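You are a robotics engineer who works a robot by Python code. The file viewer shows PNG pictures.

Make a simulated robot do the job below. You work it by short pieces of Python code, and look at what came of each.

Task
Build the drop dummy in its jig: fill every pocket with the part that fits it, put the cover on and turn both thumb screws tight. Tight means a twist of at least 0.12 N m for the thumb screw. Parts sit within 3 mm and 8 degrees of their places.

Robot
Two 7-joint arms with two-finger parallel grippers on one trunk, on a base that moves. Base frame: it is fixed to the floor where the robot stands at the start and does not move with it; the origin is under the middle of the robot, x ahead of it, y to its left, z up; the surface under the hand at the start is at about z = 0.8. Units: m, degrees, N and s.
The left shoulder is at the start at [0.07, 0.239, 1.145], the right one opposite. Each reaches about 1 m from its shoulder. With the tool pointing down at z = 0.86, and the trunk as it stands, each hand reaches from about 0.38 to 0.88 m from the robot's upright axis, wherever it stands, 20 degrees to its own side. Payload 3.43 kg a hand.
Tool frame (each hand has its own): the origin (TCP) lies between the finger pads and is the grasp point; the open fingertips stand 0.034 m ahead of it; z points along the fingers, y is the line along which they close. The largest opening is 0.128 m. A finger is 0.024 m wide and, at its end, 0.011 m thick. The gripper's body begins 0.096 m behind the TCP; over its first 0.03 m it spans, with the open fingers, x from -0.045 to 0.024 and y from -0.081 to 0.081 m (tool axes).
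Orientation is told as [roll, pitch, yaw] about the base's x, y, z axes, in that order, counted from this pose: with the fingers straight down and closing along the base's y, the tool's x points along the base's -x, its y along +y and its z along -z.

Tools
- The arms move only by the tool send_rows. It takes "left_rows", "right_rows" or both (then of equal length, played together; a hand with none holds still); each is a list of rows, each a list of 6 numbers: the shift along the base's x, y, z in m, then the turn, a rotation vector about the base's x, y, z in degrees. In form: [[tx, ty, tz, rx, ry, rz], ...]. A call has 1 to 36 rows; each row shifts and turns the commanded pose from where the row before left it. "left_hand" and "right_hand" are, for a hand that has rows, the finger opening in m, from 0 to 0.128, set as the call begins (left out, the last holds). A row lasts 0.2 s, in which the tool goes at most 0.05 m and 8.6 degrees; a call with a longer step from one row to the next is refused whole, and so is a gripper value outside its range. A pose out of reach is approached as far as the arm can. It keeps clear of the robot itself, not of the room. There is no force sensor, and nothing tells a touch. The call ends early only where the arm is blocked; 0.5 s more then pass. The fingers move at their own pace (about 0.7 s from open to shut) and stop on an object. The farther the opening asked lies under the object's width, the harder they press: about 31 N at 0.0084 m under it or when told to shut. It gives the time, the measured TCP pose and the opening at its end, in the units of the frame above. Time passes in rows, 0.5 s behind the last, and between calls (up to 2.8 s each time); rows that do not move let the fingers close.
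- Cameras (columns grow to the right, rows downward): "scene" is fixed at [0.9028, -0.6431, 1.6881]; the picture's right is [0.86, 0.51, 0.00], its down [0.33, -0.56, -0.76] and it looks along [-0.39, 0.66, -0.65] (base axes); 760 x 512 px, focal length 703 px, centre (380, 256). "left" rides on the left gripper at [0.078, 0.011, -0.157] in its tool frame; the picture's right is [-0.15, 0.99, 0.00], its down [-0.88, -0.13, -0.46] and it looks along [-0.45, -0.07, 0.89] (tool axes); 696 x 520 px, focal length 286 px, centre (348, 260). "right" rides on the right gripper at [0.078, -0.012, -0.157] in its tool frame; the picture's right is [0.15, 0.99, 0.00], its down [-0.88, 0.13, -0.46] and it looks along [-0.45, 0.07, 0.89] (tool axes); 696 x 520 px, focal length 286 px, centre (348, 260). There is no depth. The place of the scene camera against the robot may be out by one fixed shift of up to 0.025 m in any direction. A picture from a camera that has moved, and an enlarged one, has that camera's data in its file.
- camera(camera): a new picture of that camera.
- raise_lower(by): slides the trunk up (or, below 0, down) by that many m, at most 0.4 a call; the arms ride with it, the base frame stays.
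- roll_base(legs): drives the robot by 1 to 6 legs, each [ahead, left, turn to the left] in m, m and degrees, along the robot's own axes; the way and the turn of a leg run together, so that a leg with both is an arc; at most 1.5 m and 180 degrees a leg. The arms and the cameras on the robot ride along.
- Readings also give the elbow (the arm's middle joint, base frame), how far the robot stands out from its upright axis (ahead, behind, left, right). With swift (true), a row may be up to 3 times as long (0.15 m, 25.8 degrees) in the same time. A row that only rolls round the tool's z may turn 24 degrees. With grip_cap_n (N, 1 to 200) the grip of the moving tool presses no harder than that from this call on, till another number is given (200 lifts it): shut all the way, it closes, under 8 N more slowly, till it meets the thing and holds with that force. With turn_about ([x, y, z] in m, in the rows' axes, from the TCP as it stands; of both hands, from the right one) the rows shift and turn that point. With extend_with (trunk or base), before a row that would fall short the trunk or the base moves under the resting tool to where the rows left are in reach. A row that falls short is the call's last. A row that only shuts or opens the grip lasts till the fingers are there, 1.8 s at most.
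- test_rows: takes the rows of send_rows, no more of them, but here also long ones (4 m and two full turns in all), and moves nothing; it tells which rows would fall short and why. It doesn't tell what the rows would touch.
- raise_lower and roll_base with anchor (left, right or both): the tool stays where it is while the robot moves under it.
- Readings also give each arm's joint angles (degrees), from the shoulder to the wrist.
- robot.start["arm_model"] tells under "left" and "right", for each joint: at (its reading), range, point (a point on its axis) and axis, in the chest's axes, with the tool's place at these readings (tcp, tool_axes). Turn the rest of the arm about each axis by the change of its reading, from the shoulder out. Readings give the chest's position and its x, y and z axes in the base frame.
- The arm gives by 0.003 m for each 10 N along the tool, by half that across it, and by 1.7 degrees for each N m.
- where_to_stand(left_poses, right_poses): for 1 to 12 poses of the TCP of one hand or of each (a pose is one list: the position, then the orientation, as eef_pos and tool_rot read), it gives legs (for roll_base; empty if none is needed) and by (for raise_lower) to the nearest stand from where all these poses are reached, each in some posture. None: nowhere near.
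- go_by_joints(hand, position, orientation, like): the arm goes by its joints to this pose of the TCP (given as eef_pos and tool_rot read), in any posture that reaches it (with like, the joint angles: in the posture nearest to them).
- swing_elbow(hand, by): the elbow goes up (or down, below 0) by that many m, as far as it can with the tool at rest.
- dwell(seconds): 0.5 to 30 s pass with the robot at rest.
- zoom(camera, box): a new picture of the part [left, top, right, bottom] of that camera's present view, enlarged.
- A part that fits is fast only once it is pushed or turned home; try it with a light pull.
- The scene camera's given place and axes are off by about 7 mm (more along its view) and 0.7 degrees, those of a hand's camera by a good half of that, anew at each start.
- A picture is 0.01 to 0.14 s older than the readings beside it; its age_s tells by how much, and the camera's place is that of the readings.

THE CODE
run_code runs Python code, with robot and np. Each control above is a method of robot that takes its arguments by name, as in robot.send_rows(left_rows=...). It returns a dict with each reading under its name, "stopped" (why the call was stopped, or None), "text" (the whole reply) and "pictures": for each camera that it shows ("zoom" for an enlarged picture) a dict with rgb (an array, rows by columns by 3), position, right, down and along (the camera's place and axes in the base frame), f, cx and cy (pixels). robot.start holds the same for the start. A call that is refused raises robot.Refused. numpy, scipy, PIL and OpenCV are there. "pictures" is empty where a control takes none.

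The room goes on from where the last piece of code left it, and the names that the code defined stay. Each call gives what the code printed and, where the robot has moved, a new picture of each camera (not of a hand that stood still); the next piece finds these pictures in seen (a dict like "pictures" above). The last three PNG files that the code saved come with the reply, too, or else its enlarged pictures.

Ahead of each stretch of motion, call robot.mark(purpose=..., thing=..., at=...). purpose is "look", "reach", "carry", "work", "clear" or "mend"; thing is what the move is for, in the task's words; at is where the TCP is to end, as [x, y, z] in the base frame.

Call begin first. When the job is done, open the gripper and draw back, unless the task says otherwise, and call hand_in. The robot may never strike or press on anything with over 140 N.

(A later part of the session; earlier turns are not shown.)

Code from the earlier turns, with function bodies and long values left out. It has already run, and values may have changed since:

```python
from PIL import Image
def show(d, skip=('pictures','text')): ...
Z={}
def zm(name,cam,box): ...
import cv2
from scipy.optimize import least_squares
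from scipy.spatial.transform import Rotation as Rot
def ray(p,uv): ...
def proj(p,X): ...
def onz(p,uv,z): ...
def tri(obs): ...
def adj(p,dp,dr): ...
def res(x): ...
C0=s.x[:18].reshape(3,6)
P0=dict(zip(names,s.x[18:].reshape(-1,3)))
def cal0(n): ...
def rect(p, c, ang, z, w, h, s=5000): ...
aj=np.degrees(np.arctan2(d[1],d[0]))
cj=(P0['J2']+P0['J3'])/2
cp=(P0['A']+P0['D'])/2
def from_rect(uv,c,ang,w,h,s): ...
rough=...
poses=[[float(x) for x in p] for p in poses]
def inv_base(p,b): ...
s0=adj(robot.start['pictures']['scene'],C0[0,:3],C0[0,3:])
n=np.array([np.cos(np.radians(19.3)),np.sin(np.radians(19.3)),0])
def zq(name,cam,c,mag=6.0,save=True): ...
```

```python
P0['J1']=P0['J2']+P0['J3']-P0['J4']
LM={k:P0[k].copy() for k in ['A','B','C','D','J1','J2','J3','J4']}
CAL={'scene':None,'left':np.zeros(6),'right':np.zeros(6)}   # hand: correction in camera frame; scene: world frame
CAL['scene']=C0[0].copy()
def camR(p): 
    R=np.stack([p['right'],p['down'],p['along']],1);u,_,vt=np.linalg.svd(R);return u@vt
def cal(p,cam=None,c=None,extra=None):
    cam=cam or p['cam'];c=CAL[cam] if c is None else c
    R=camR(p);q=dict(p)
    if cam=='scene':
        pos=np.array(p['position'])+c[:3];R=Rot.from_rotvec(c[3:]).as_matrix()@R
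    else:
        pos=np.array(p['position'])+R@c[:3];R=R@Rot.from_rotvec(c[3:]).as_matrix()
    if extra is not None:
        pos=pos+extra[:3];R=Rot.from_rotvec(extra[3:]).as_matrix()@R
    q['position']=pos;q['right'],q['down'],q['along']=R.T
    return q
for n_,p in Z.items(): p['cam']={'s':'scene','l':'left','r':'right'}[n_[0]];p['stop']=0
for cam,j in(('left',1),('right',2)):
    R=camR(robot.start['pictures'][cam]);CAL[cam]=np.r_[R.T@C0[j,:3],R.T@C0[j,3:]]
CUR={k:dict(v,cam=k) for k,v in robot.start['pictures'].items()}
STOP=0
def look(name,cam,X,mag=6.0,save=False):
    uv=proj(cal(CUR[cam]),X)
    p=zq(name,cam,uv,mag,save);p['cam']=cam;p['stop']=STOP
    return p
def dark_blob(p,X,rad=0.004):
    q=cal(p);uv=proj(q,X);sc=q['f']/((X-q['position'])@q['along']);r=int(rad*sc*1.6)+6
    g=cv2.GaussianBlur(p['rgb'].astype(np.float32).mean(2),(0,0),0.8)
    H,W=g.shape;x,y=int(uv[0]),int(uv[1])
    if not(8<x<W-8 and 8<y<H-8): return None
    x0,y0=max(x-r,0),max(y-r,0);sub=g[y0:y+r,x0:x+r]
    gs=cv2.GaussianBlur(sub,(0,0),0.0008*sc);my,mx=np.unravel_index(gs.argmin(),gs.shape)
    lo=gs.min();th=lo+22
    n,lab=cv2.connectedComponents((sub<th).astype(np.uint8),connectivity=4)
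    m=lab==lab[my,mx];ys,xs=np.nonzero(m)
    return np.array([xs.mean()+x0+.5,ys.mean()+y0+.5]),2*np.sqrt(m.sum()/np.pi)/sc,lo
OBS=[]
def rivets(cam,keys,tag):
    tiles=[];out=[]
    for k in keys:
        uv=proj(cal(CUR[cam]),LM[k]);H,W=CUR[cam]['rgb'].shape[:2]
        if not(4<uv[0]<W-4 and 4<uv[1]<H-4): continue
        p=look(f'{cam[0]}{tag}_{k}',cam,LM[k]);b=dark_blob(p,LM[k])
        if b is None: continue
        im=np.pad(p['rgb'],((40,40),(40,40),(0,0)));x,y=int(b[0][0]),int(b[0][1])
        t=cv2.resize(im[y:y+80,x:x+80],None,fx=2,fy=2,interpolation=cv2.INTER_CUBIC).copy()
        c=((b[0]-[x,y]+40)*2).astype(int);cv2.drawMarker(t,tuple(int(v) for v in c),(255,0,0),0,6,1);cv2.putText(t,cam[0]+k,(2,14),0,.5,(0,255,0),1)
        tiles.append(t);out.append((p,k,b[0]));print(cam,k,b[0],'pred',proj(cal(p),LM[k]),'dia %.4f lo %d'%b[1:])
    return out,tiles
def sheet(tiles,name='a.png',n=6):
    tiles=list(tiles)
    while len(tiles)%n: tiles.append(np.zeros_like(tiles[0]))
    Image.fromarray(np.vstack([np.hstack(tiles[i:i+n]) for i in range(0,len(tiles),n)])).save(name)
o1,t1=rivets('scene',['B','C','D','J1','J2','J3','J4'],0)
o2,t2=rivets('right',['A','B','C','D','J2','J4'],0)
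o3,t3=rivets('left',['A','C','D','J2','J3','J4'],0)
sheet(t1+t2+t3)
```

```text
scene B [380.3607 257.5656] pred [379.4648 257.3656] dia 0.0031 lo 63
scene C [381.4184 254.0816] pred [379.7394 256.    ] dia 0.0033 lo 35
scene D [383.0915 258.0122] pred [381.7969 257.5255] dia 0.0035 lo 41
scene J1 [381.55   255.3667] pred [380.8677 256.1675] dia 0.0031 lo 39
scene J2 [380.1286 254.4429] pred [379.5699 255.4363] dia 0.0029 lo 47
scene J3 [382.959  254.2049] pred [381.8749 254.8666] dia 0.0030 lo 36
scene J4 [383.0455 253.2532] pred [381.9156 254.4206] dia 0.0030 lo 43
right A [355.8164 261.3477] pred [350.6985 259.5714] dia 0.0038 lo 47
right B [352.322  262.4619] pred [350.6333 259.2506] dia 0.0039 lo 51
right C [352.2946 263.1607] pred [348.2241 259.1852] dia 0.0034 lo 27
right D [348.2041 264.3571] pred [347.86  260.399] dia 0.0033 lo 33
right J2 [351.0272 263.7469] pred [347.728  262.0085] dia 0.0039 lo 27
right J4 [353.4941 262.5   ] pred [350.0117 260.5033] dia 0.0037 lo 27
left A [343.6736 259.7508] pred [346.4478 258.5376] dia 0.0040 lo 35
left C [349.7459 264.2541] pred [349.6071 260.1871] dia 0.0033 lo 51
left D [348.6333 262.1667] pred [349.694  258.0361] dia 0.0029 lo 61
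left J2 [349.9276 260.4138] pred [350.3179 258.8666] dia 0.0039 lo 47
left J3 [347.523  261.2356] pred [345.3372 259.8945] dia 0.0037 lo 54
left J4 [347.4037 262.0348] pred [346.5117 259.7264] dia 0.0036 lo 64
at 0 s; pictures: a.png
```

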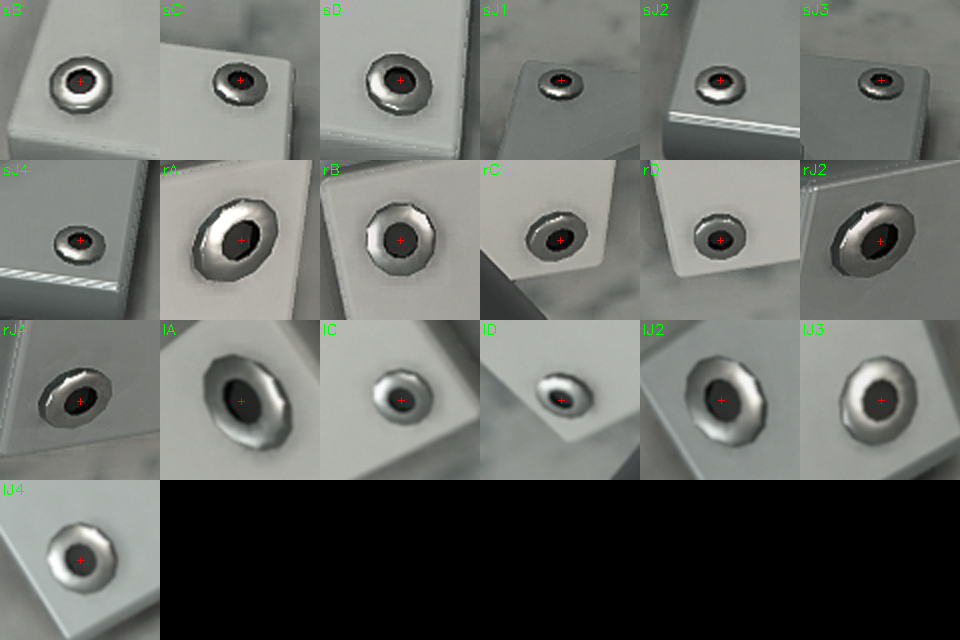

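```python
OBS+=o1+o2+o3
LOG=[]
def after(r):
    global STOP,LAST
    STOP+=1;LAST=r;LOG.append({k:v for k,v in r.items() if k!='pictures'})
    for k,v in r['pictures'].items(): CUR[k]=dict(v,cam=k,stop=STOP)
    print({k:r[k] for k in('t','stopped','right_eef_pos','right_tool_rot','right_width','right_joint angles') if k in r})
    return r
def refresh(*cams):
    for c in cams or ('scene','left','right'):
        CUR[c]=dict(robot.camera(camera=c)['pictures'][c],cam=c,stop=STOP)
robot.mark(purpose='reach',thing='hexagonal part',at=[0.47,0.205,1.054])
r=after(robot.roll_base(legs=[[-0.024,0.157,19.3]]))
print(r['text'])
```

```text
{'t': 1.9, 'stopped': None, 'right_eef_pos': [0.4685, 0.2108, 1.0543], 'right_tool_rot': [-0.2, 0.1, 19.4], 'right_width': 0.128, 'right_joint angles': [94.0, 30.9, -70.7, 114.8, -77.6, 107.8, -93.7]}
t: 1.9
left_eef_pos: [0.3656, 0.69, 1.067]
left_tool_rot: [-0.3, 0.1, 19.3]
left_width: 0.1279
left_joint angles: [90.0, 55.0, -64.1, 102.0, -84.3, 115.2, -131.7]
left_elbow: [0.0799, 0.8026, 1.1586]
right_eef_pos: [0.4685, 0.2108, 1.0543]
right_tool_rot: [-0.2, 0.1, 19.4]
right_width: 0.128
right_joint angles: [94.0, 30.9, -70.7, 114.8, -77.6, 107.8, -93.7]
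right_elbow: [0.5179, -0.1075, 1.1822]
trunk travel left (down, up): [-0.625, 0.315]
robot x, y, heading: [-0.051, 0.1517, 19.3]
stands out: [0.629, 0.299, 0.66, 0.508]
chest position: [-0.0458, 0.1533, 1.1438]
chest axes: [[0.9433, 0.332, -0.0039], [-0.332, 0.9433, -0.0021], [0.003, 0.0033, 1.0]]
at 2 s; pictures: scene, right, left
```

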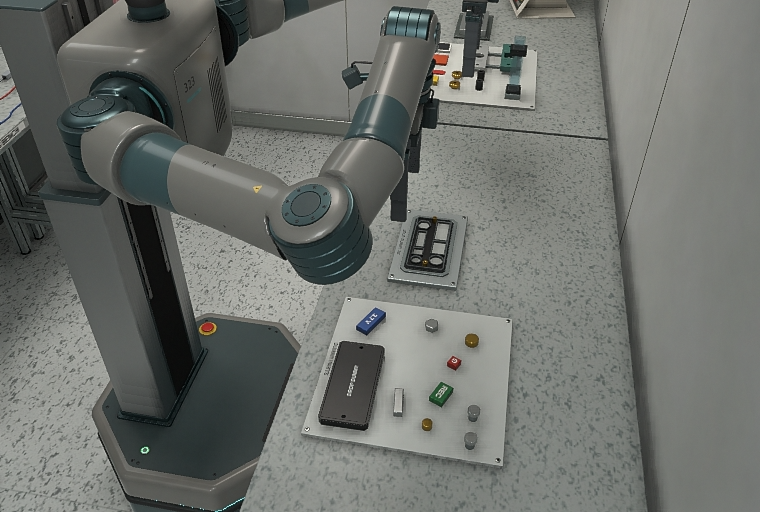

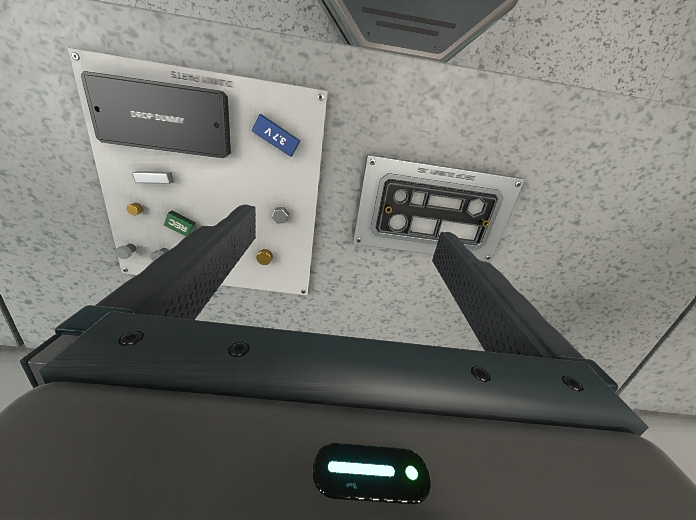

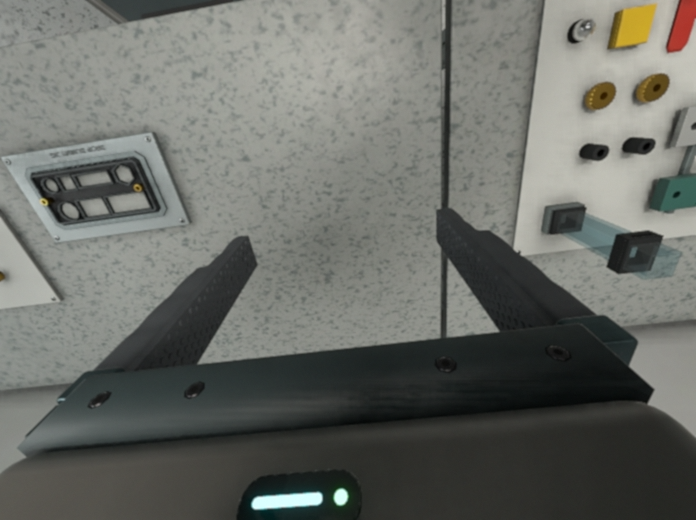

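```python
o1,t1=rivets('scene',['A'],1)
o2,t2=rivets('right',['A','B','C','D','J1','J2','J3','J4'],1)
o3,t3=rivets('left',['C','J1','J2','J3','J4'],1)
sheet(t1+t2+t3)
_=look('r1_jig','right',cj+[0,0,0.008],mag=4.5,save=True)
_=look('l1_jig','left',cj+[0,0,0.008],mag=4.5,save=True)
```

```text
scene A [380.0921 254.3158] pred [379.8068 256.7343] dia 0.0029 lo 50
at 2 s; pictures: a.png, r1_jig.png, l1_jig.png
```

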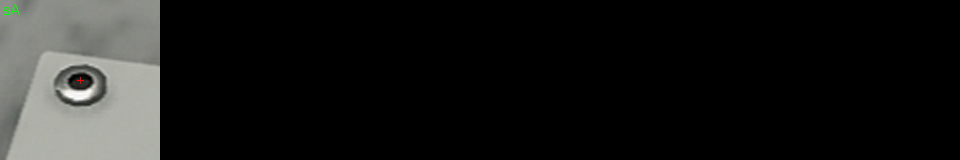

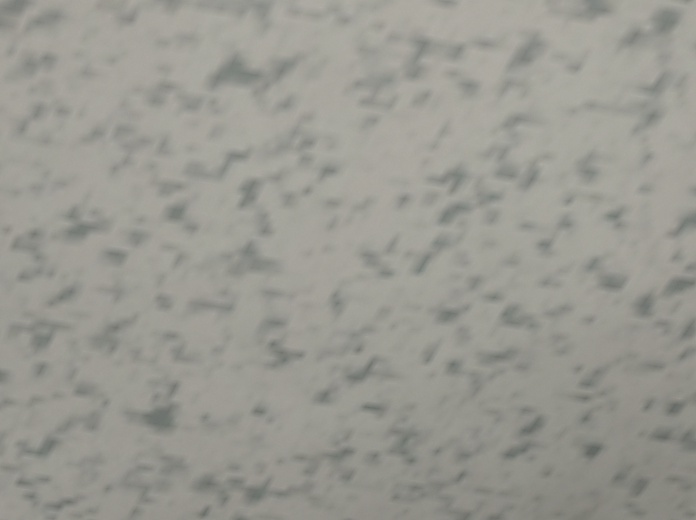

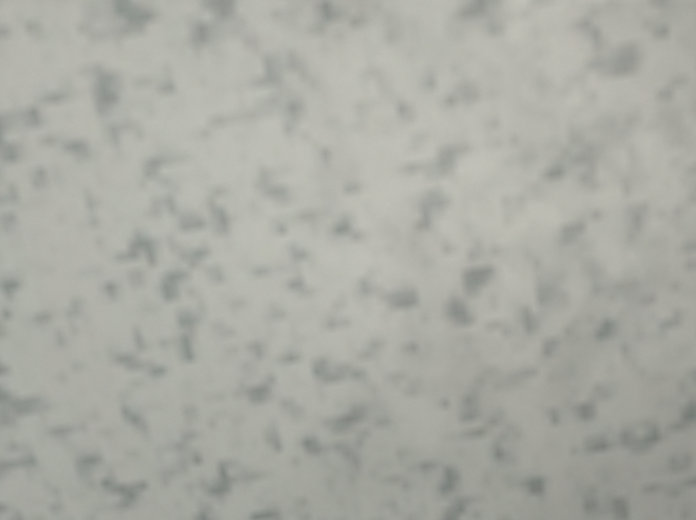

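```python
refresh()
o2,t2=rivets('right',['A','B','C','D','J1','J2','J3','J4'],1)
o3,t3=rivets('left',['C','J1','J2','J3','J4'],1)
sheet(t2+t3)
_=look('r1_jig','right',cj+[0,0,0.008],mag=5,save=True)
_=look('l1_jig','left',cj+[0,0,0.008],mag=4.5,save=True)
```

```text
right A [351.7072 263.6118] pred [349.2426 258.6904] dia 0.0040 lo 66
right B [347.4094 264.6748] pred [349.7371 259.4742] dia 0.0038 lo 68
right C [349.8361 268.5246] pred [349.5654 260.5577] dia 0.0035 lo 36
right D [342.197  265.6894] pred [347.7149 259.1614] dia 0.0035 lo 35
right J1 [350.5498 265.8035] pred [347.1117 259.6617] dia 0.0037 lo 49
right J2 [351.1991 263.8407] pred [348.1465 258.2069] dia 0.0038 lo 65
right J3 [350.46 268.56] pred [347.3415 261.9605] dia 0.0036 lo 36
right J4 [352.5848 266.3424] pred [350.1233 260.1239] dia 0.0037 lo 44
left C [316.4785 271.0376] pred [321.9701 258.3348] dia 0.0032 lo 41
left J1 [345.0208 270.4062] pred [348.925 259.853] dia 0.0035 lo 50
left J2 [ 42.0641 271.4038] pred [ 45.5008 259.8483] dia 0.0032 lo 49
left J3 [347.5288 268.4209] pred [350.5042 258.2732] dia 0.0033 lo 47
left J4 [336.854  271.6327] pred [340.0129 260.4637] dia 0.0031 lo 57
at 2 s; pictures: a.png, r1_jig.png, l1_jig.png
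```

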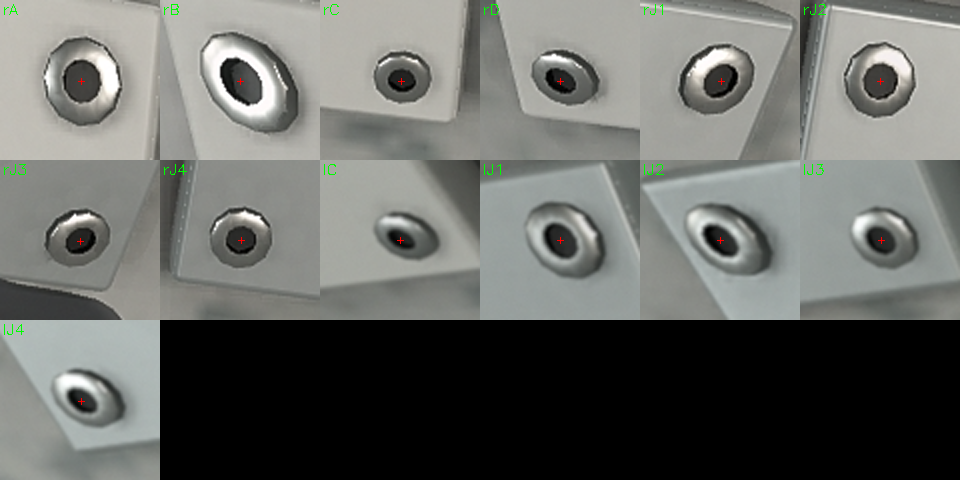

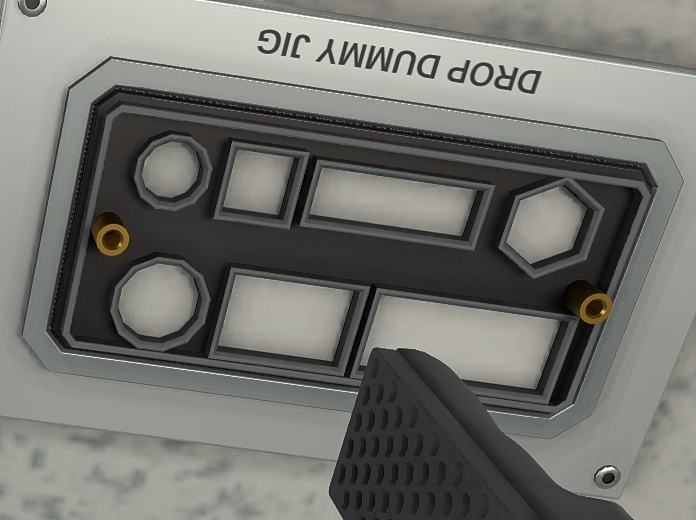

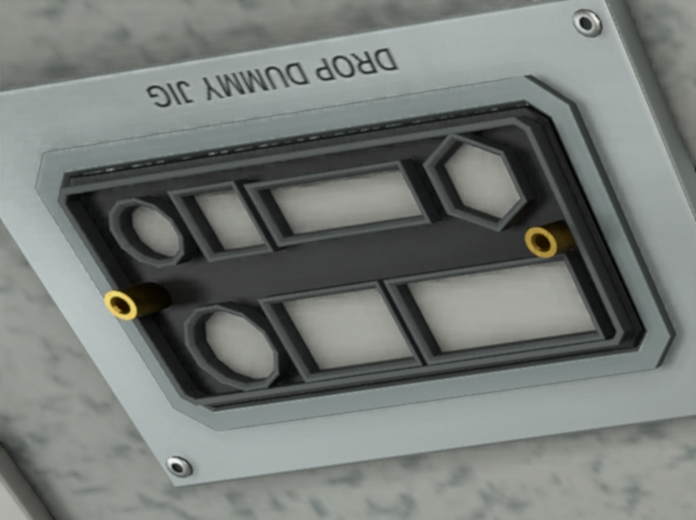

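```python
OBS+=o1+o2+o3
def rectpts(g):
    cx,cy,z,a,L,W=g;eu=np.array([np.cos(a),np.sin(a),0]);ev=np.array([-np.sin(a),np.cos(a),0]);c=np.array([cx,cy,z])
    return [c+eu*L/2+ev*W/2,c-eu*L/2+ev*W/2,c+eu*L/2-ev*W/2,c-eu*L/2-ev*W/2]
G0=np.array([[*cp,np.radians(aj),0.2836,0.2836],[*cj,np.radians(aj),0.2,0.114]])
EX={}
def lms(G):
    return dict(zip(['A','B','C','D','J1','J2','J3','J4'],rectpts(G[0])+rectpts(G[1])))
EXTRA_RES=[]
def bundle(verbose=True,sp=0.0003,sr=0.05):
    global G0,LM
    keys=sorted({(p['cam'],p['stop']) for p,_,_ in OBS if p['cam']!='scene'})
    def res(x):
        c=dict(zip(('scene','left','right'),x[:18].reshape(3,6)));G=x[18:30].reshape(2,6);e=dict(zip(keys,x[30:].reshape(-1,6)));L=lms(G);r=[]
        for p,k,uv in OBS:
            r+=list((proj(cal(p,c=c[p['cam']],extra=e.get((p['cam'],p['stop']))),L[k])-uv)/0.6)
        r+=list(c['scene'][:3]/0.015)+list(c['scene'][3:]/np.radians(0.5))
        for j in('left','right'): r+=list(c[j][:3]/0.003)+list(c[j][3:]/np.radians(0.35))
        for k in keys:
            f=3 if (k[1]==0) else 1
            r+=list(e[k][:3]/(sp*f))+list(e[k][3:]/np.radians(sr*f))
        for fn in EXTRA_RES: r+=list(fn(c,G,e))
        return np.array(r)
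    x0=np.r_[CAL['scene'],CAL['left'],CAL['right'],G0.ravel(),np.concatenate([EX.get(k,np.zeros(6)) for k in keys])]
    s=least_squares(res,x0,x_scale=0.001)
    for i,k in enumerate(('scene','left','right')): CAL[k]=s.x[6*i:6*i+6].copy()
    G0=s.x[18:30].reshape(2,6).copy();LM=lms(G0)
    for k,e in zip(keys,s.x[30:].reshape(-1,6)): EX[k]=e.copy()
    sd=np.sqrt(np.diag(np.linalg.inv(s.jac.T@s.jac)))
    if verbose:
        print('cost',s.cost,'px rms',0.6*np.sqrt(np.mean(s.fun[:2*len(OBS)]**2)),'max',0.6*np.abs(s.fun[:2*len(OBS)]).max())
        for i,k in enumerate(CAL): print(k,CAL[k][:3]*1000,np.degrees(CAL[k][3:]),'sd',sd[6*i:6*i+3]*1000)
        for i in(0,1): print(G0[i,:3],np.degrees(G0[i,3]),G0[i,4:],'sd',sd[18+6*i:21+6*i]*1000)
        for k in keys[-8:]: print(k,EX[k][:3]*1000,np.degrees(EX[k][3:]))
    return s
s=bundle()
def Rtool(rpy): return Rot.from_euler('xyz',rpy,degrees=True).as_matrix()@np.diag([-1.,1,-1])
for L,p in((robot.start,robot.start['pictures']['right']),(LAST,CUR['right'])):
    R=Rtool(L['right_tool_rot']);print(R.T@(p['position']-L['right_eef_pos']),'\n',R.T@camR(p))
_=zq('r_tipL','right',(235,230));_=zq('r_tipR','right',(455,255))
```

```text
cost 6.174069274593047 px rms 0.1125450984418426 max 0.35777663239684904
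scene [-1.1648 14.1777  3.07  ] [-0.0379 -0.0718 -0.5947] sd [3.7304 3.5508 2.7336]
left [ 0.887  -2.2965  1.7393] [ 0.3921  0.093  -0.1636] sd [2.2071 2.1779 2.1473]
right [-1.2514  1.8304 -1.8371] [0.2594 0.0732 0.2614] sd [1.8842 1.9959 2.1118]
[0.5766 0.0463 0.8123] 109.26953633263983 [0.284  0.2841] sd [2.3521 2.1126 2.447 ]
[0.4521 0.3419 0.8142] 109.26050357687998 [0.2041 0.114 ] sd [2.1278 1.9823 2.4454]
('left', 0) [0.0265 0.1519 0.0491] [-0.1413 -0.1222  0.0372]
('left', 1) [-0.0111 -0.0107 -0.0314] [ 0.0089  0.0259 -0.0004]
('right', 0) [ 0.0958 -0.1327  0.7876] [ 0.013  -0.0559 -0.0137]
('right', 1) [-0.002   0.0029 -0.0628] [-0.0026  0.0118 -0.0026]
[ 0.0788 -0.0124 -0.1545] 
 [[ 0.1474 -0.8797 -0.452 ]
 [ 0.9891  0.1307  0.0682]
 [-0.0009 -0.4571  0.8894]]
[ 0.0798 -0.0128 -0.1551] 
 [[ 0.1451 -0.8807 -0.4508]
 [ 0.9894  0.1285  0.0674]
 [-0.0015 -0.4559  0.8901]]
at 2 s; pictures: r_tipL.png, r_tipR.png
```

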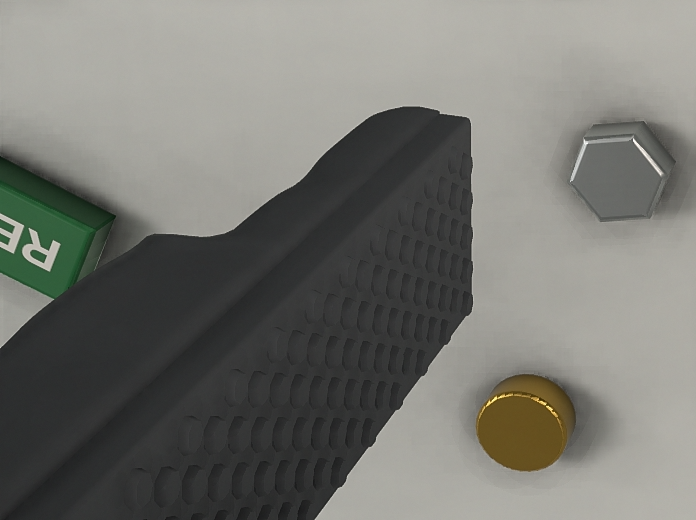

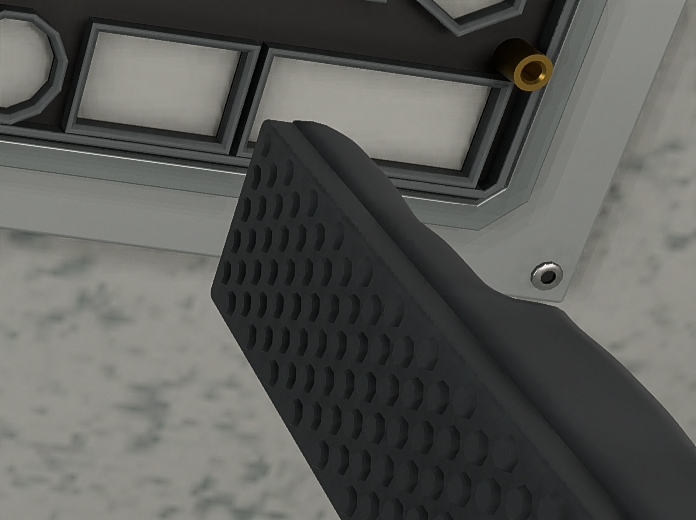

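```python
print(CUR['right']['position'],CUR['right']['age_s'],CUR['left']['position'])
for L,p in((robot.start,robot.start['pictures']['left']),(LAST,CUR['left'])):
    R=Rtool(L['left_tool_rot']);print(R.T@(p['position']-L['left_eef_pos']))
Rtc_nom=np.mean([Rtool(L['right_tool_rot']).T@camR(p) for L,p in((robot.start,robot.start['pictures']['right']),(LAST,CUR['right']))],0)
u,_,vt=np.linalg.svd(Rtc_nom);Rtc_nom=u@vt
def camray(p,uv): return np.array([(uv[0]-p['cx'])/p['f'],(uv[1]-p['cy'])/p['f'],1])
tips=[('r_tipL',(471,117),(1,-1)),('r_tipL',(472,313),(-1,-1)),('r_tipR',(263,120),(1,1)),('r_tipR',(210,294),(-1,1))]
def res(x):
    R=Rtc_nom@Rot.from_rotvec(x[3:6]).as_matrix();r=[]
    for n,uv,(sx,sy) in tips:
        X=R.T@(np.array([sx*x[6]/2,sy*0.064,0.034])-x[:3]);p=Z[n]
        r+=[p['cx']+p['f']*X[0]/X[2]-uv[0],p['cy']+p['f']*X[1]/X[2]-uv[1]]
    return np.r_[np.array(r)/1.5,(x[3:6]-CAL['right'][3:])/np.radians(0.15)]
s=least_squares(res,[0.078,-0.012,-0.157,0,0,0,0.024],x_scale=0.001);print(s.x[:3],np.degrees(s.x[3:6]),s.x[6],s.fun)
print('nominal + bundle',np.array([0.078,-0.012,-0.157])+Rtc_nom@CAL['right'][:3])
im=np.hstack([cv2.resize(Z['r_tipL']['rgb'][90:340,400:520],None,fx=3,fy=3),cv2.resize(Z['r_tipR']['rgb'][90:340,190:340],None,fx=3,fy=3)])
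Image.fromarray(np.clip(im.astype(int)*2,0,255).astype(np.uint8)).save('a.png')
```

```text
[0.3976 0.1728 1.2096] 0.118 [0.2881 0.6756 1.2242]
[ 0.0769  0.0119 -0.1568]
[ 0.0782  0.0112 -0.1571]
[ 0.0742 -0.0116 -0.1527] [0.2563 0.0867 0.3567] 0.023389663029735084 [ 0.1215  0.9822 -0.1084 -1.2531  0.5663 -0.8961 -0.6166  1.1696 -0.0203  0.0898  0.6349]
nominal + bundle [ 0.077  -0.0131 -0.1595]
at 2 s; pictures: a.png
```

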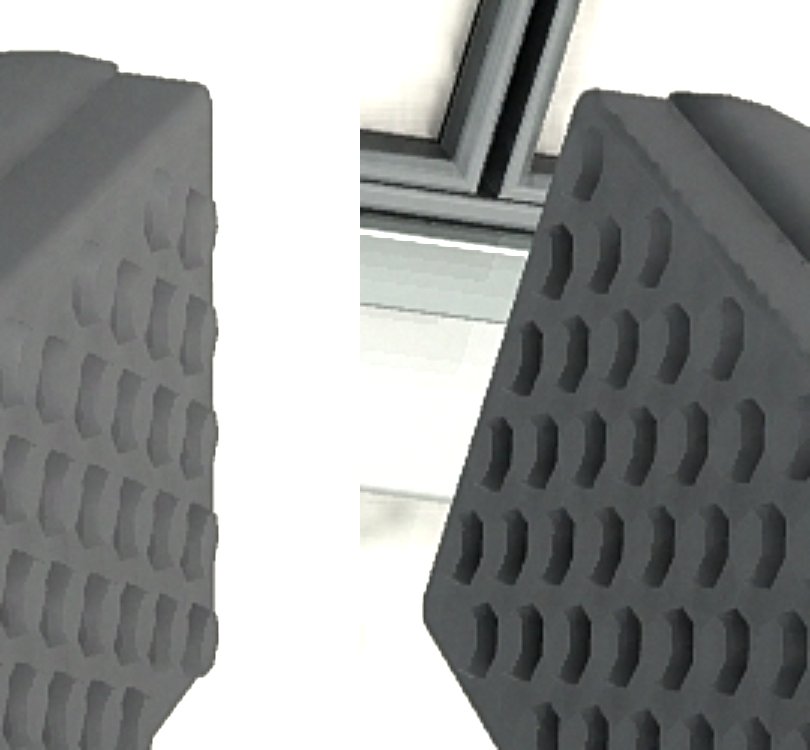

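```python
from scipy.ndimage import map_coordinates
from scipy.spatial import ConvexHull
def pc(p): return cal(p,extra=EX.get((p['cam'],p['stop'])))
def poly(kind,a,b=None,ch=0):
    if kind=='rect':
        if ch>0: return np.array([[a/2,-b/2+ch],[a/2,b/2-ch],[a/2-ch,b/2],[-a/2+ch,b/2],[-a/2,b/2-ch],[-a/2,-b/2+ch],[-a/2+ch,-b/2],[a/2-ch,-b/2]])
        return np.array([[a,-b],[a,b],[-a,b],[-a,-b]])/2
    n={'hex':6,'round':40,'dod':12}[kind];t=(np.arange(n)+.5)*2*np.pi/n
    R=a/2/(np.cos(np.pi/n) if kind!='round' else 1)
    return R*np.stack([np.cos(t),np.sin(t)],1)
def prism(kind,a,b,h,bev=0.0005,ch=0):
    V=[]
    for z,i in((0,bev),(bev,0),(h-bev,0),(h,bev)):
        P=poly(kind,a-2*i,None if b is None else b-2*i,ch);V.append(np.c_[P,np.full(len(P),z)])
    return np.vstack(V)
def place(V,c,ang):
    return V@Rot.from_euler('z',ang).as_matrix().T+np.asarray(c)
def hull2(P): return P[ConvexHull(P).vertices]
def sdist(H,Q):
    e=np.roll(H,-1,0)-H;L=np.linalg.norm(e,axis=1);ok=L>1e-6;n=np.stack([e[:,1],-e[:,0]],1)[ok]/L[ok,None]
    return (((Q[:,None,:]-H[ok][None])*n[None]).sum(2)).max(1)
def samples(H,step=4):
    e=np.roll(H,-1,0)-H;L=np.linalg.norm(e,axis=1);cs=np.r_[0,np.cumsum(L)];s=np.arange(0,cs[-1],step)
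    i=np.clip(np.searchsorted(cs,s,'right')-1,0,len(H)-1);t=(s-cs[i])/np.maximum(L[i],1e-9)
    return H[i]+e[i]*t[:,None],np.stack([e[i,1],-e[i,0]],1)/np.maximum(L[i],1e-9)[:,None]
def edges(p,S,N,k,pol=0,th=6):
    if '_g' not in p: p['_g']=cv2.GaussianBlur(p['rgb'].astype(np.float32),(0,0),0.7)
    g=p['_g'];H,W=g.shape[:2];t=np.arange(-k,k+.01,0.25)
    ok=(S[:,0]>k+2)&(S[:,0]<W-k-2)&(S[:,1]>k+2)&(S[:,1]<H-k-2);S,N=S[ok],N[ok]
    if len(S)==0: return np.zeros((0,2))
    T=np.stack([-N[:,1],N[:,0]],1);pr=0
    for o in(-1,0,1):
        Q=S[:,None]+N[:,None]*t[None,:,None]+T[:,None]*o-0.5
        pr=pr+np.stack([map_coordinates(g[...,c],[Q[...,1],Q[...,0]],order=1) for c in range(3)],-1)/3
    d=np.zeros_like(pr);d[:,2:-2]=pr[:,4:]-pr[:,:-4]
    m=np.linalg.norm(d,axis=2)/np.sqrt(3) if pol==0 else np.maximum(pol*d.mean(2),0)
    j=(m*np.exp(-0.5*(t/(k*0.9))**2)).argmax(1);good=(j>2)&(j<len(t)-3)&(m[np.arange(len(j)),j]>th)
    tt=[]
    for a,b in zip(range(len(j)),j):
        lo,hi=max(b-4,0),min(b+5,len(t));w=np.maximum(m[a,lo:hi]-0.6*m[a,b],0);tt.append((w@t[lo:hi])/max(w.sum(),1e-9))
    return (S+N*np.array(tt)[:,None])[good]
def fit(model,x0,sig,views,ks=(8,5,3,2.5),pol=0,mask=None,th=6):
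    # model(x,q)-> list of groups; each group = list of convex 2D polygons whose intersection is a region
    x=np.array(x0,float);x0=x.copy();sig=np.array(sig,float);Q=[pc(p) for p in views]
    for k in ks:
        E=[]
        for p,q in zip(views,Q):
            Ei=[]
            for grp in model(x,q):
                pts=[]
                for i,H in enumerate(grp):
                    S,N=samples(H,3);ok=np.ones(len(S),bool)
                    for j,H2 in enumerate(grp):
                        if j!=i: ok&=sdist(H2,S)<0
                    if mask is not None: ok&=mask(q,S)
                    pts.append(edges(p,S[ok],N[ok],k,pol,th))
                Ei.append(np.vstack(pts))
            E.append(Ei)
        def res(d):
            r=[]
            for q,Ei in zip(Q,E):
                for grp,e in zip(model(x0+d*sig,q),Ei):
                    if len(e): r.append(np.max([sdist(H,e) for H in grp],0)/0.7)
            return np.concatenate(r+[d])
        s=least_squares(res,(x-x0)/sig,loss='cauchy',max_nfev=15,diff_step=None);x=x0+s.x*sig
    r=s.fun[:-len(x)]*0.7
    return x,dict(E=E,Q=Q,med=float(np.median(np.abs(r))),n=len(r))
def overlay(model,x,views,info=None,size=300):
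    tiles=[]
    for i,p in enumerate(views):
        G=model(x,pc(p));A=np.vstack([H for g in G for H in g]);c=(A.min(0)+A.max(0))/2;w=(A.max(0)-A.min(0)).max()*1.25;s=size/w
        M=np.array([[s,0,size/2-s*(c[0]-.5)-.5],[0,s,size/2-s*(c[1]-.5)-.5]]);t=cv2.warpAffine(p['rgb'],M,(size,size),flags=cv2.INTER_CUBIC)
        for g in G:
            for H in g: cv2.polylines(t,[np.round((((H-c)*s+size/2)-.5)*16).astype(np.int32)],True,(255,0,255),1,cv2.LINE_AA,4)
        tiles.append(t)
    return tiles
ZP=G0[0,2]-0.0018   # guess of the parts plate's top
KIND=dict(bat='rect',hex='hex',big='round',G='rect',rec='rect',bar='rect',small='round')
init=dict(bat=(-25,.055,.022),hex=(-25+30,.020,0),big=(0,.022,0),G=(-24,.016,.016),rec=(-22,.035,.022),bar=(6,.045,.013),small=(0,.016,0))
for k in ['bat','hex','big','rec','bar','small']:
    look('r1_'+k,'right',np.r_[rough[k],0.817])
PV=dict(bat=['s_bat6','r1_bat','r_parts'],hex=['s_hex6','r1_hex','r_parts'],big=['s_hex6','r1_big','l_parts'],G=['s_hex6','l_parts'],rec=['s_rec6','r1_rec','r_screws'],bar=['s_rec6','r1_bar','r_screws'],small=['s_rec6','r1_small','r_screws'])
def pmodel(k):
    def m(x,q): return [[hull2(proj(q,place(prism(KIND[k],x[4],x[5] if KIND[k]=='rect' else None,x[6]),x[:3],x[3])))]]
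    return m
init['hex']=(35,.020,0)
PART={};tiles=[]
for k in KIND:
    V=[Z[n] for n in PV[k]];a,L,W=init[k]
    x,info=fit(pmodel(k),[*rough[k],ZP,np.radians(aj+a),L,W,0.012],[.002,.002,.002,.1,.002,.002,.002],V,ks=(10,7,4,3,2.5))
    PART[k]=x;print(k,x[:3],'ang %.1f'%np.degrees(x[3]),x[4:]*1000,info['med'],info['n']);t=overlay(pmodel(k),x,V,size=220);tiles+=t+[np.zeros_like(t[0])]*(3-len(t))
sheet(tiles)
```

```text
bat [0.4609 0.1023 0.8103] ang 84.1 [54.5115 20.9747 14.2947] 0.11321843427080579 465
hex [0.5559 0.1458 0.8105] ang 151.7 [20.7094  0.     11.947 ] 0.25097093732087083 209
big [0.6299 0.1486 0.811 ] ang 108.4 [22.8015  0.     11.4201] 0.15171802297884418 218
G [0.6258 0.0885 0.8111] ang 83.3 [16.904  16.775  11.3896] 0.07993397661099522 123
rec [0.6359 0.0208 0.811 ] ang 85.8 [35.8654 22.7992 11.4014] 0.08464042941079786 428
bar [ 0.5851 -0.0264  0.8108] ang 116.6 [44.4999 12.6373 11.567 ] 0.19609007882782614 400
small [ 0.6428 -0.041   0.811 ] ang 107.9 [15.8738  0.     11.4403] 0.11675550300460001 211
at 2 s; pictures: a.png
```

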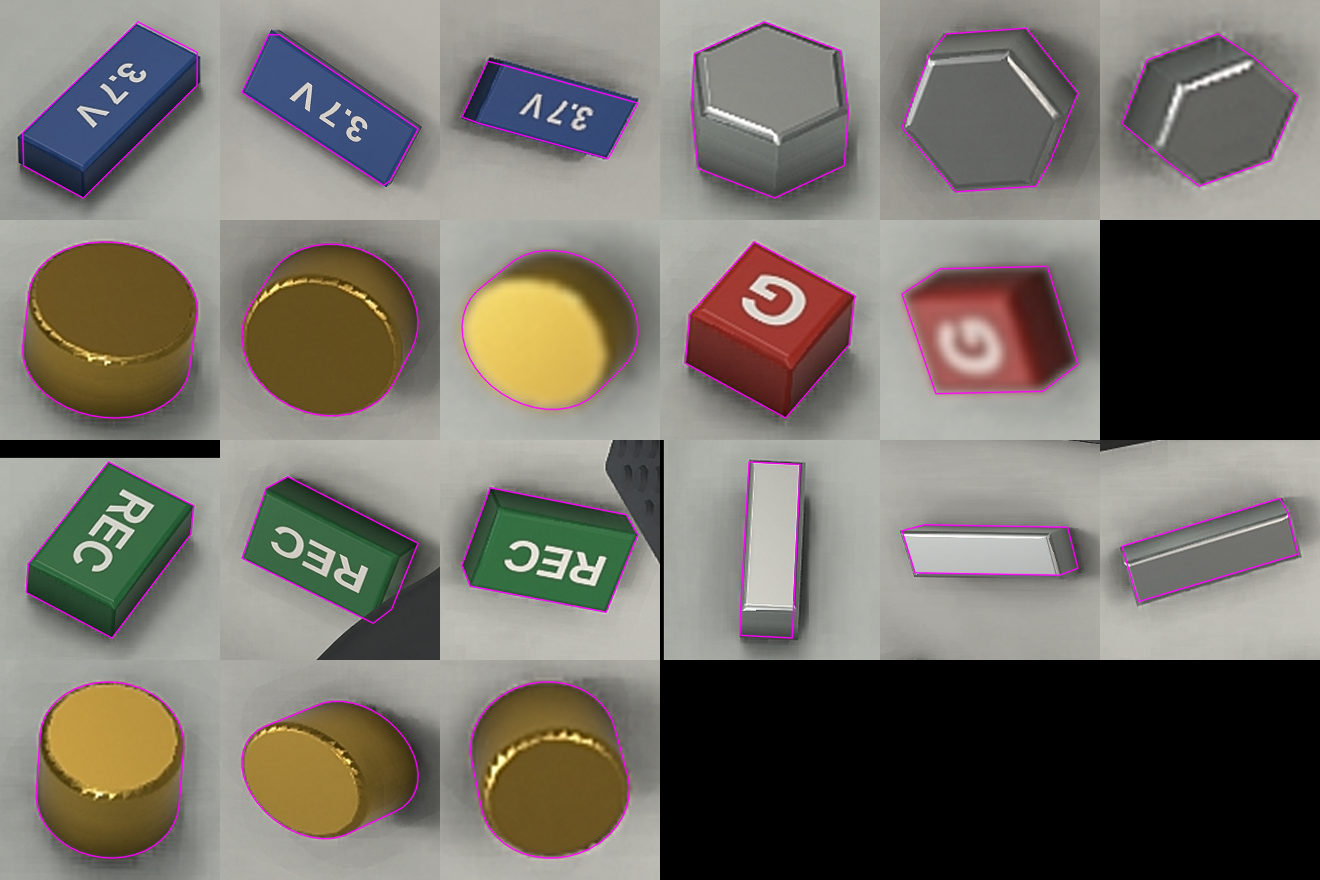

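```python
ZP=G0[0,2]-0.0013;HP=0.0114
tiles=[]
for k,L,W in(('bat',.0565,.023),('bar',.0458,.0137),('hex',.0208,0)):
    V=[Z[n] for n in PV[k]];x0=PART[k].copy();x0[2]=ZP;x0[4:]=L,W,HP
    x,info=fit(pmodel(k),x0,[.002,.002,.00002,.1,.002,.002,.00002],V,ks=(6,4,3,2.5),pol=1)
    PART[k]=x;print(k,x[:3],'ang %.1f'%np.degrees(x[3]),x[4:]*1000,info['med'],info['n']);tiles+=overlay(pmodel(k),x,V,size=220)
sheet(tiles,'b.png')
def jw(u,v,z=0):
    a=G0[1,3];return np.array([G0[1,0]+u*np.cos(a)-v*np.sin(a),G0[1,1]+u*np.sin(a)+v*np.cos(a),G0[1,2]+z])
def wj(X):
    a=G0[1,3];d=np.asarray(X)-G0[1,:3];return np.stack([d[...,0]*np.cos(a)+d[...,1]*np.sin(a),-d[...,0]*np.sin(a)+d[...,1]*np.cos(a),d[...,2]],-1)
look('r1_jigA','right',jw(-.035,0,.005));look('r1_jigB','right',jw(.035,0.005,.005))
look('l1_jigA','left',jw(-.035,0,.005));look('l1_jigB','left',jw(.035,0,.005))
pk0=dict(small=(-.0562,.0186,'dod',.0175,0),G=(-.0312,.0186,'rect',.0185,.0185),bar=(.0078,.0186,'rect',.0473,.0152),hex=(.053,.0186,'hex',.0224,0),big=(-.0512,-.0194,'dod',.0244,0),rec=(-.0126,-.0194,'rect',.0374,.0244),bat=(.0398,-.0194,'rect',.0574,.0244))
def kmodel(k):
    kind=pk0[k][2]
    def m(x,q):
        P=poly(kind,x[3],x[4]);g=[]
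        for z in(x[5],x[6]): g.append(hull2(proj(q,place(np.c_[P,np.zeros(len(P))],jw(x[0],x[1],z),G0[1,3]+x[2]))))
        return [g]
    return m
POCK={};tiles=[]
for k,(u,v,kind,L,W) in pk0.items():
    s_='A' if u<0 else 'B';V=[Z[n] for n in('s_jig6','l_jig'+s_,'r1_jig'+s_,'l1_jig'+s_)]
    x,info=fit(kmodel(k),[u,v,0,L,W,0.0015,0.007],[.002,.002,.02,.002,.002,.002,.002],V,ks=(8,5,4,3,2.5),pol=-1,th=15)
    POCK[k]=x;print(k,x[:2]*1000,'ang %.1f'%np.degrees(x[2]),x[3:]*1000,info['med'],info['n']);tiles+=overlay(kmodel(k),x,V,size=170)
sheet(tiles,'a.png',8)
Image.fromarray(cv2.resize(Z['r1_jigA']['rgb'],None,fx=1.7,fy=1.7,interpolation=cv2.INTER_CUBIC)).save('c.png')
```

```text
bat [0.4604 0.1026 0.811 ] ang 84.1 [56.0164 22.9296 11.2999] 0.07842691240362853 535
bar [ 0.5857 -0.0261  0.8109] ang 116.6 [46.07   13.9659 11.3923] 0.11621906951076078 362
hex [0.5559 0.1457 0.811 ] ang 151.5 [20.9113 -0.     11.3969] 0.12911076736622287 178
small [-56.0667  19.0007] ang -0.3 [15.9268 -0.      2.6114  4.8617] 0.16386782485423956 207
G [-31.036   18.9838] ang -0.0 [16.9427 16.9953  2.5807  4.809 ] 0.21575716975744796 267
bar [ 7.9684 18.9901] ang 0.0 [45.9209 13.9116  2.5869  4.3406] 0.14750460522626696 469
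hex [52.9824 18.981 ] ang -0.1 [21.2134 -0.      2.3217  6.0116] 0.2801124518367928 268
big [-51.0546 -18.9718] ang -0.2 [23.0909 -0.      2.479   6.0971] 0.23142235957652077 317
rec [-13.0876 -18.9663] ang 0.0 [36.0967 23.1851  2.4215  5.926 ] 0.267842467960989 487
bat [ 39.9509 -18.9974] ang 0.0 [55.961  23.0816  2.5009  5.5396] 0.2873931395315772 624
at 2 s; pictures: b.png, a.png, c.png
```

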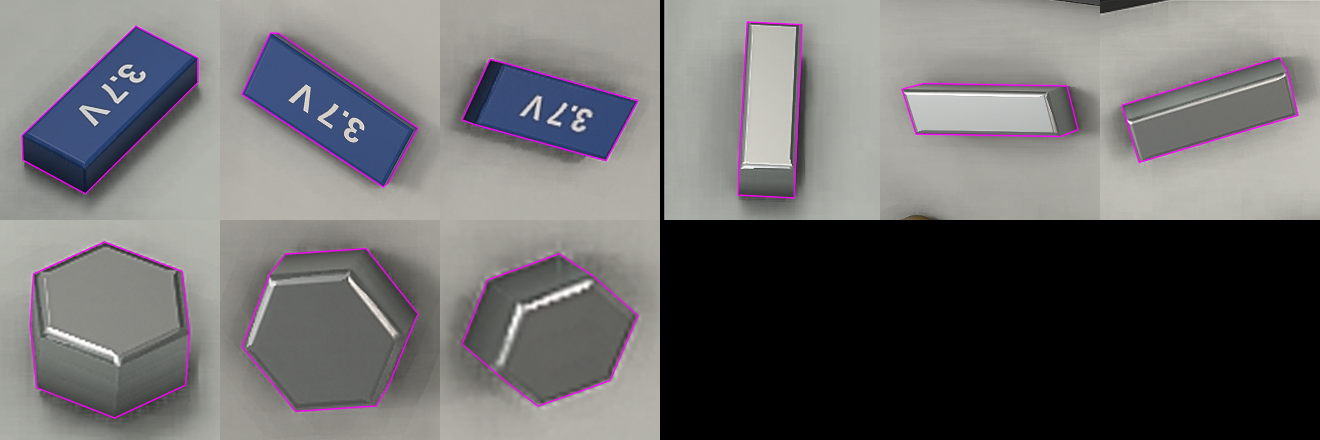

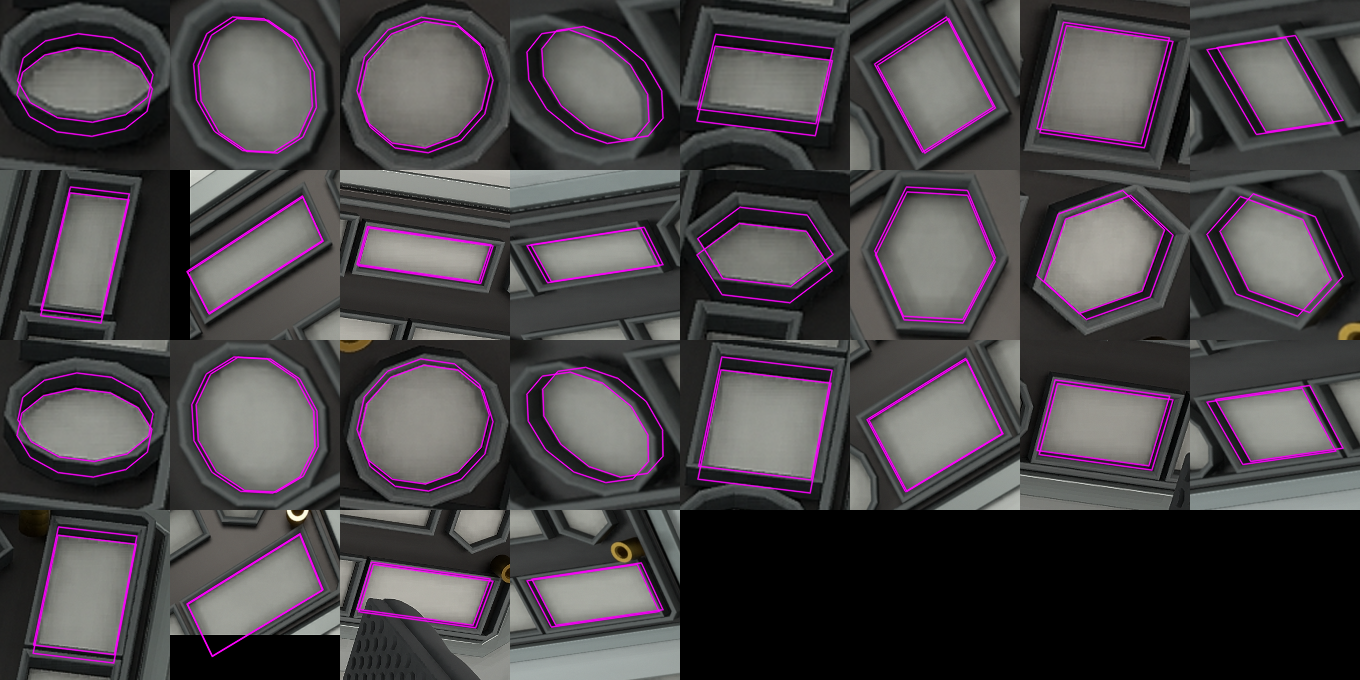

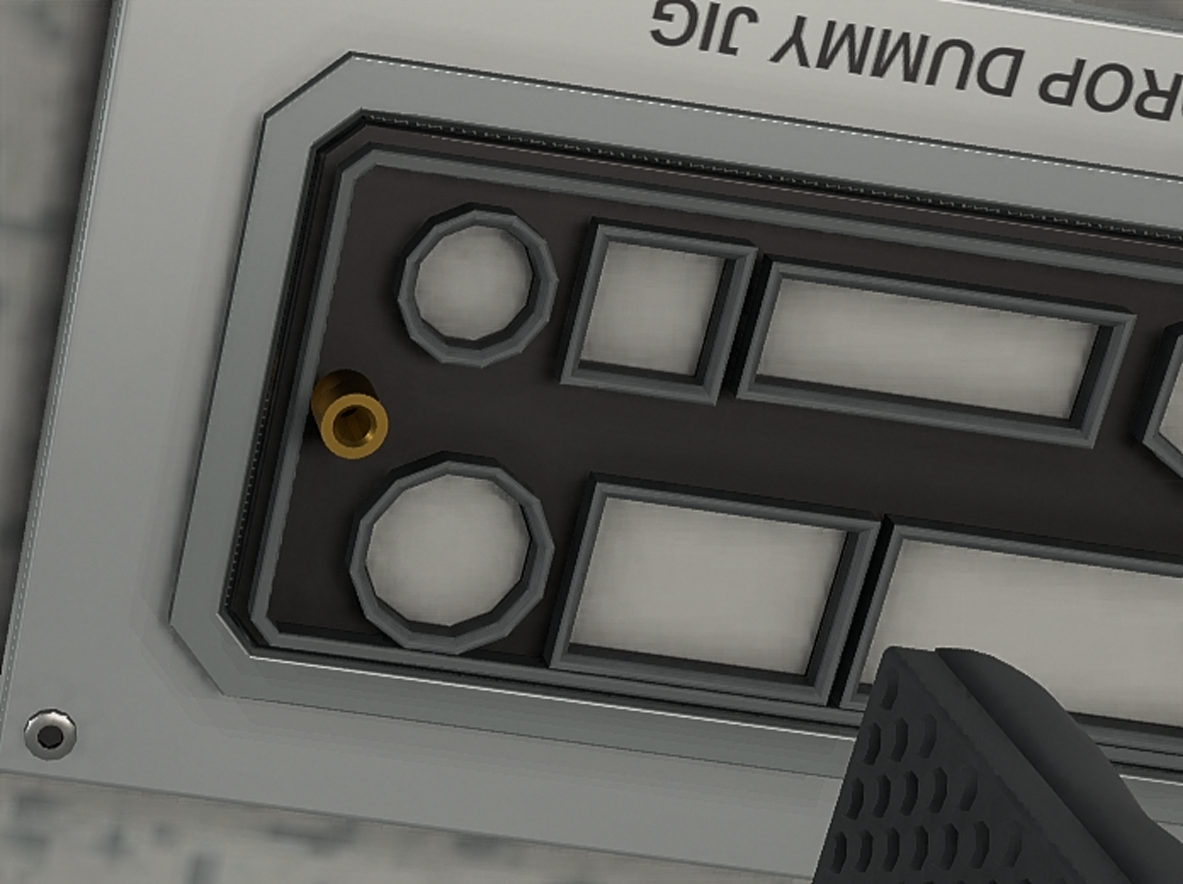

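```python
def rj(n,u,v,z,w,h,s,gain=2.0,grid=0.005):
    p=Z[n] if isinstance(n,str) else n
    c=jw(u,v,z);im=rect(pc(p),c,np.degrees(G0[1,3]),c[2],w,h,s);im=np.clip(im*float(gain),0,255).astype(np.uint8)
    H,W=im.shape[:2]
    for g in np.arange(np.ceil((u-w/2)/grid),(u+w/2)/grid)*grid:
        x=int((g-u)*s+W/2);cv2.line(im,(x,0),(x,10),(255,255,0),1);cv2.line(im,(x,H-10),(x,H),(255,255,0),1);cv2.putText(im,'%d'%round(g*1000),(x-10,22),0,.35,(255,255,0),1)
    for g in np.arange(np.ceil((v-h/2)/grid),(v+h/2)/grid)*grid:
        y=int(H/2-(g-v)*s);cv2.line(im,(0,y),(10,y),(255,255,0),1);cv2.putText(im,'%d'%round(g*1000),(12,y+4),0,.35,(255,255,0),1)
    return im
Image.fromarray(np.vstack([rj(n,-.05,.024,0.008,.08,.02,15000) for n in('s_jig6','r1_jigA','l1_jigA')])).save('a.png')
def postm(x,q):
    t=np.linspace(0,2*np.pi,40,endpoint=False)
    return [[hull2(proj(q,jw(x[0],x[1],x[2])+x[3]*np.c_[np.cos(t),np.sin(t),0*t]))]]
tiles=[]
for u,s_ in((-.07,'A'),(.07,'B')):
    V=[Z[n] for n in('s_jig6','l_jig'+s_,'r1_jig'+s_,'l1_jig'+s_)]
    x,info=fit(postm,[u,0,0.0158,0.0045],[.002]*4,V,ks=(6,4,3,2),pol=-1);print(x*1000,info['med']);tiles+=overlay(postm,x,V,size=200)
sheet(tiles,'b.png',4)
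```

```text
[-70.037   -0.0105  14.5883   4.5905] 0.15136910490567684
[70.0278  0.0052 14.5997  4.6131] 0.12720134857405968
at 2 s; pictures: a.png, b.png
```

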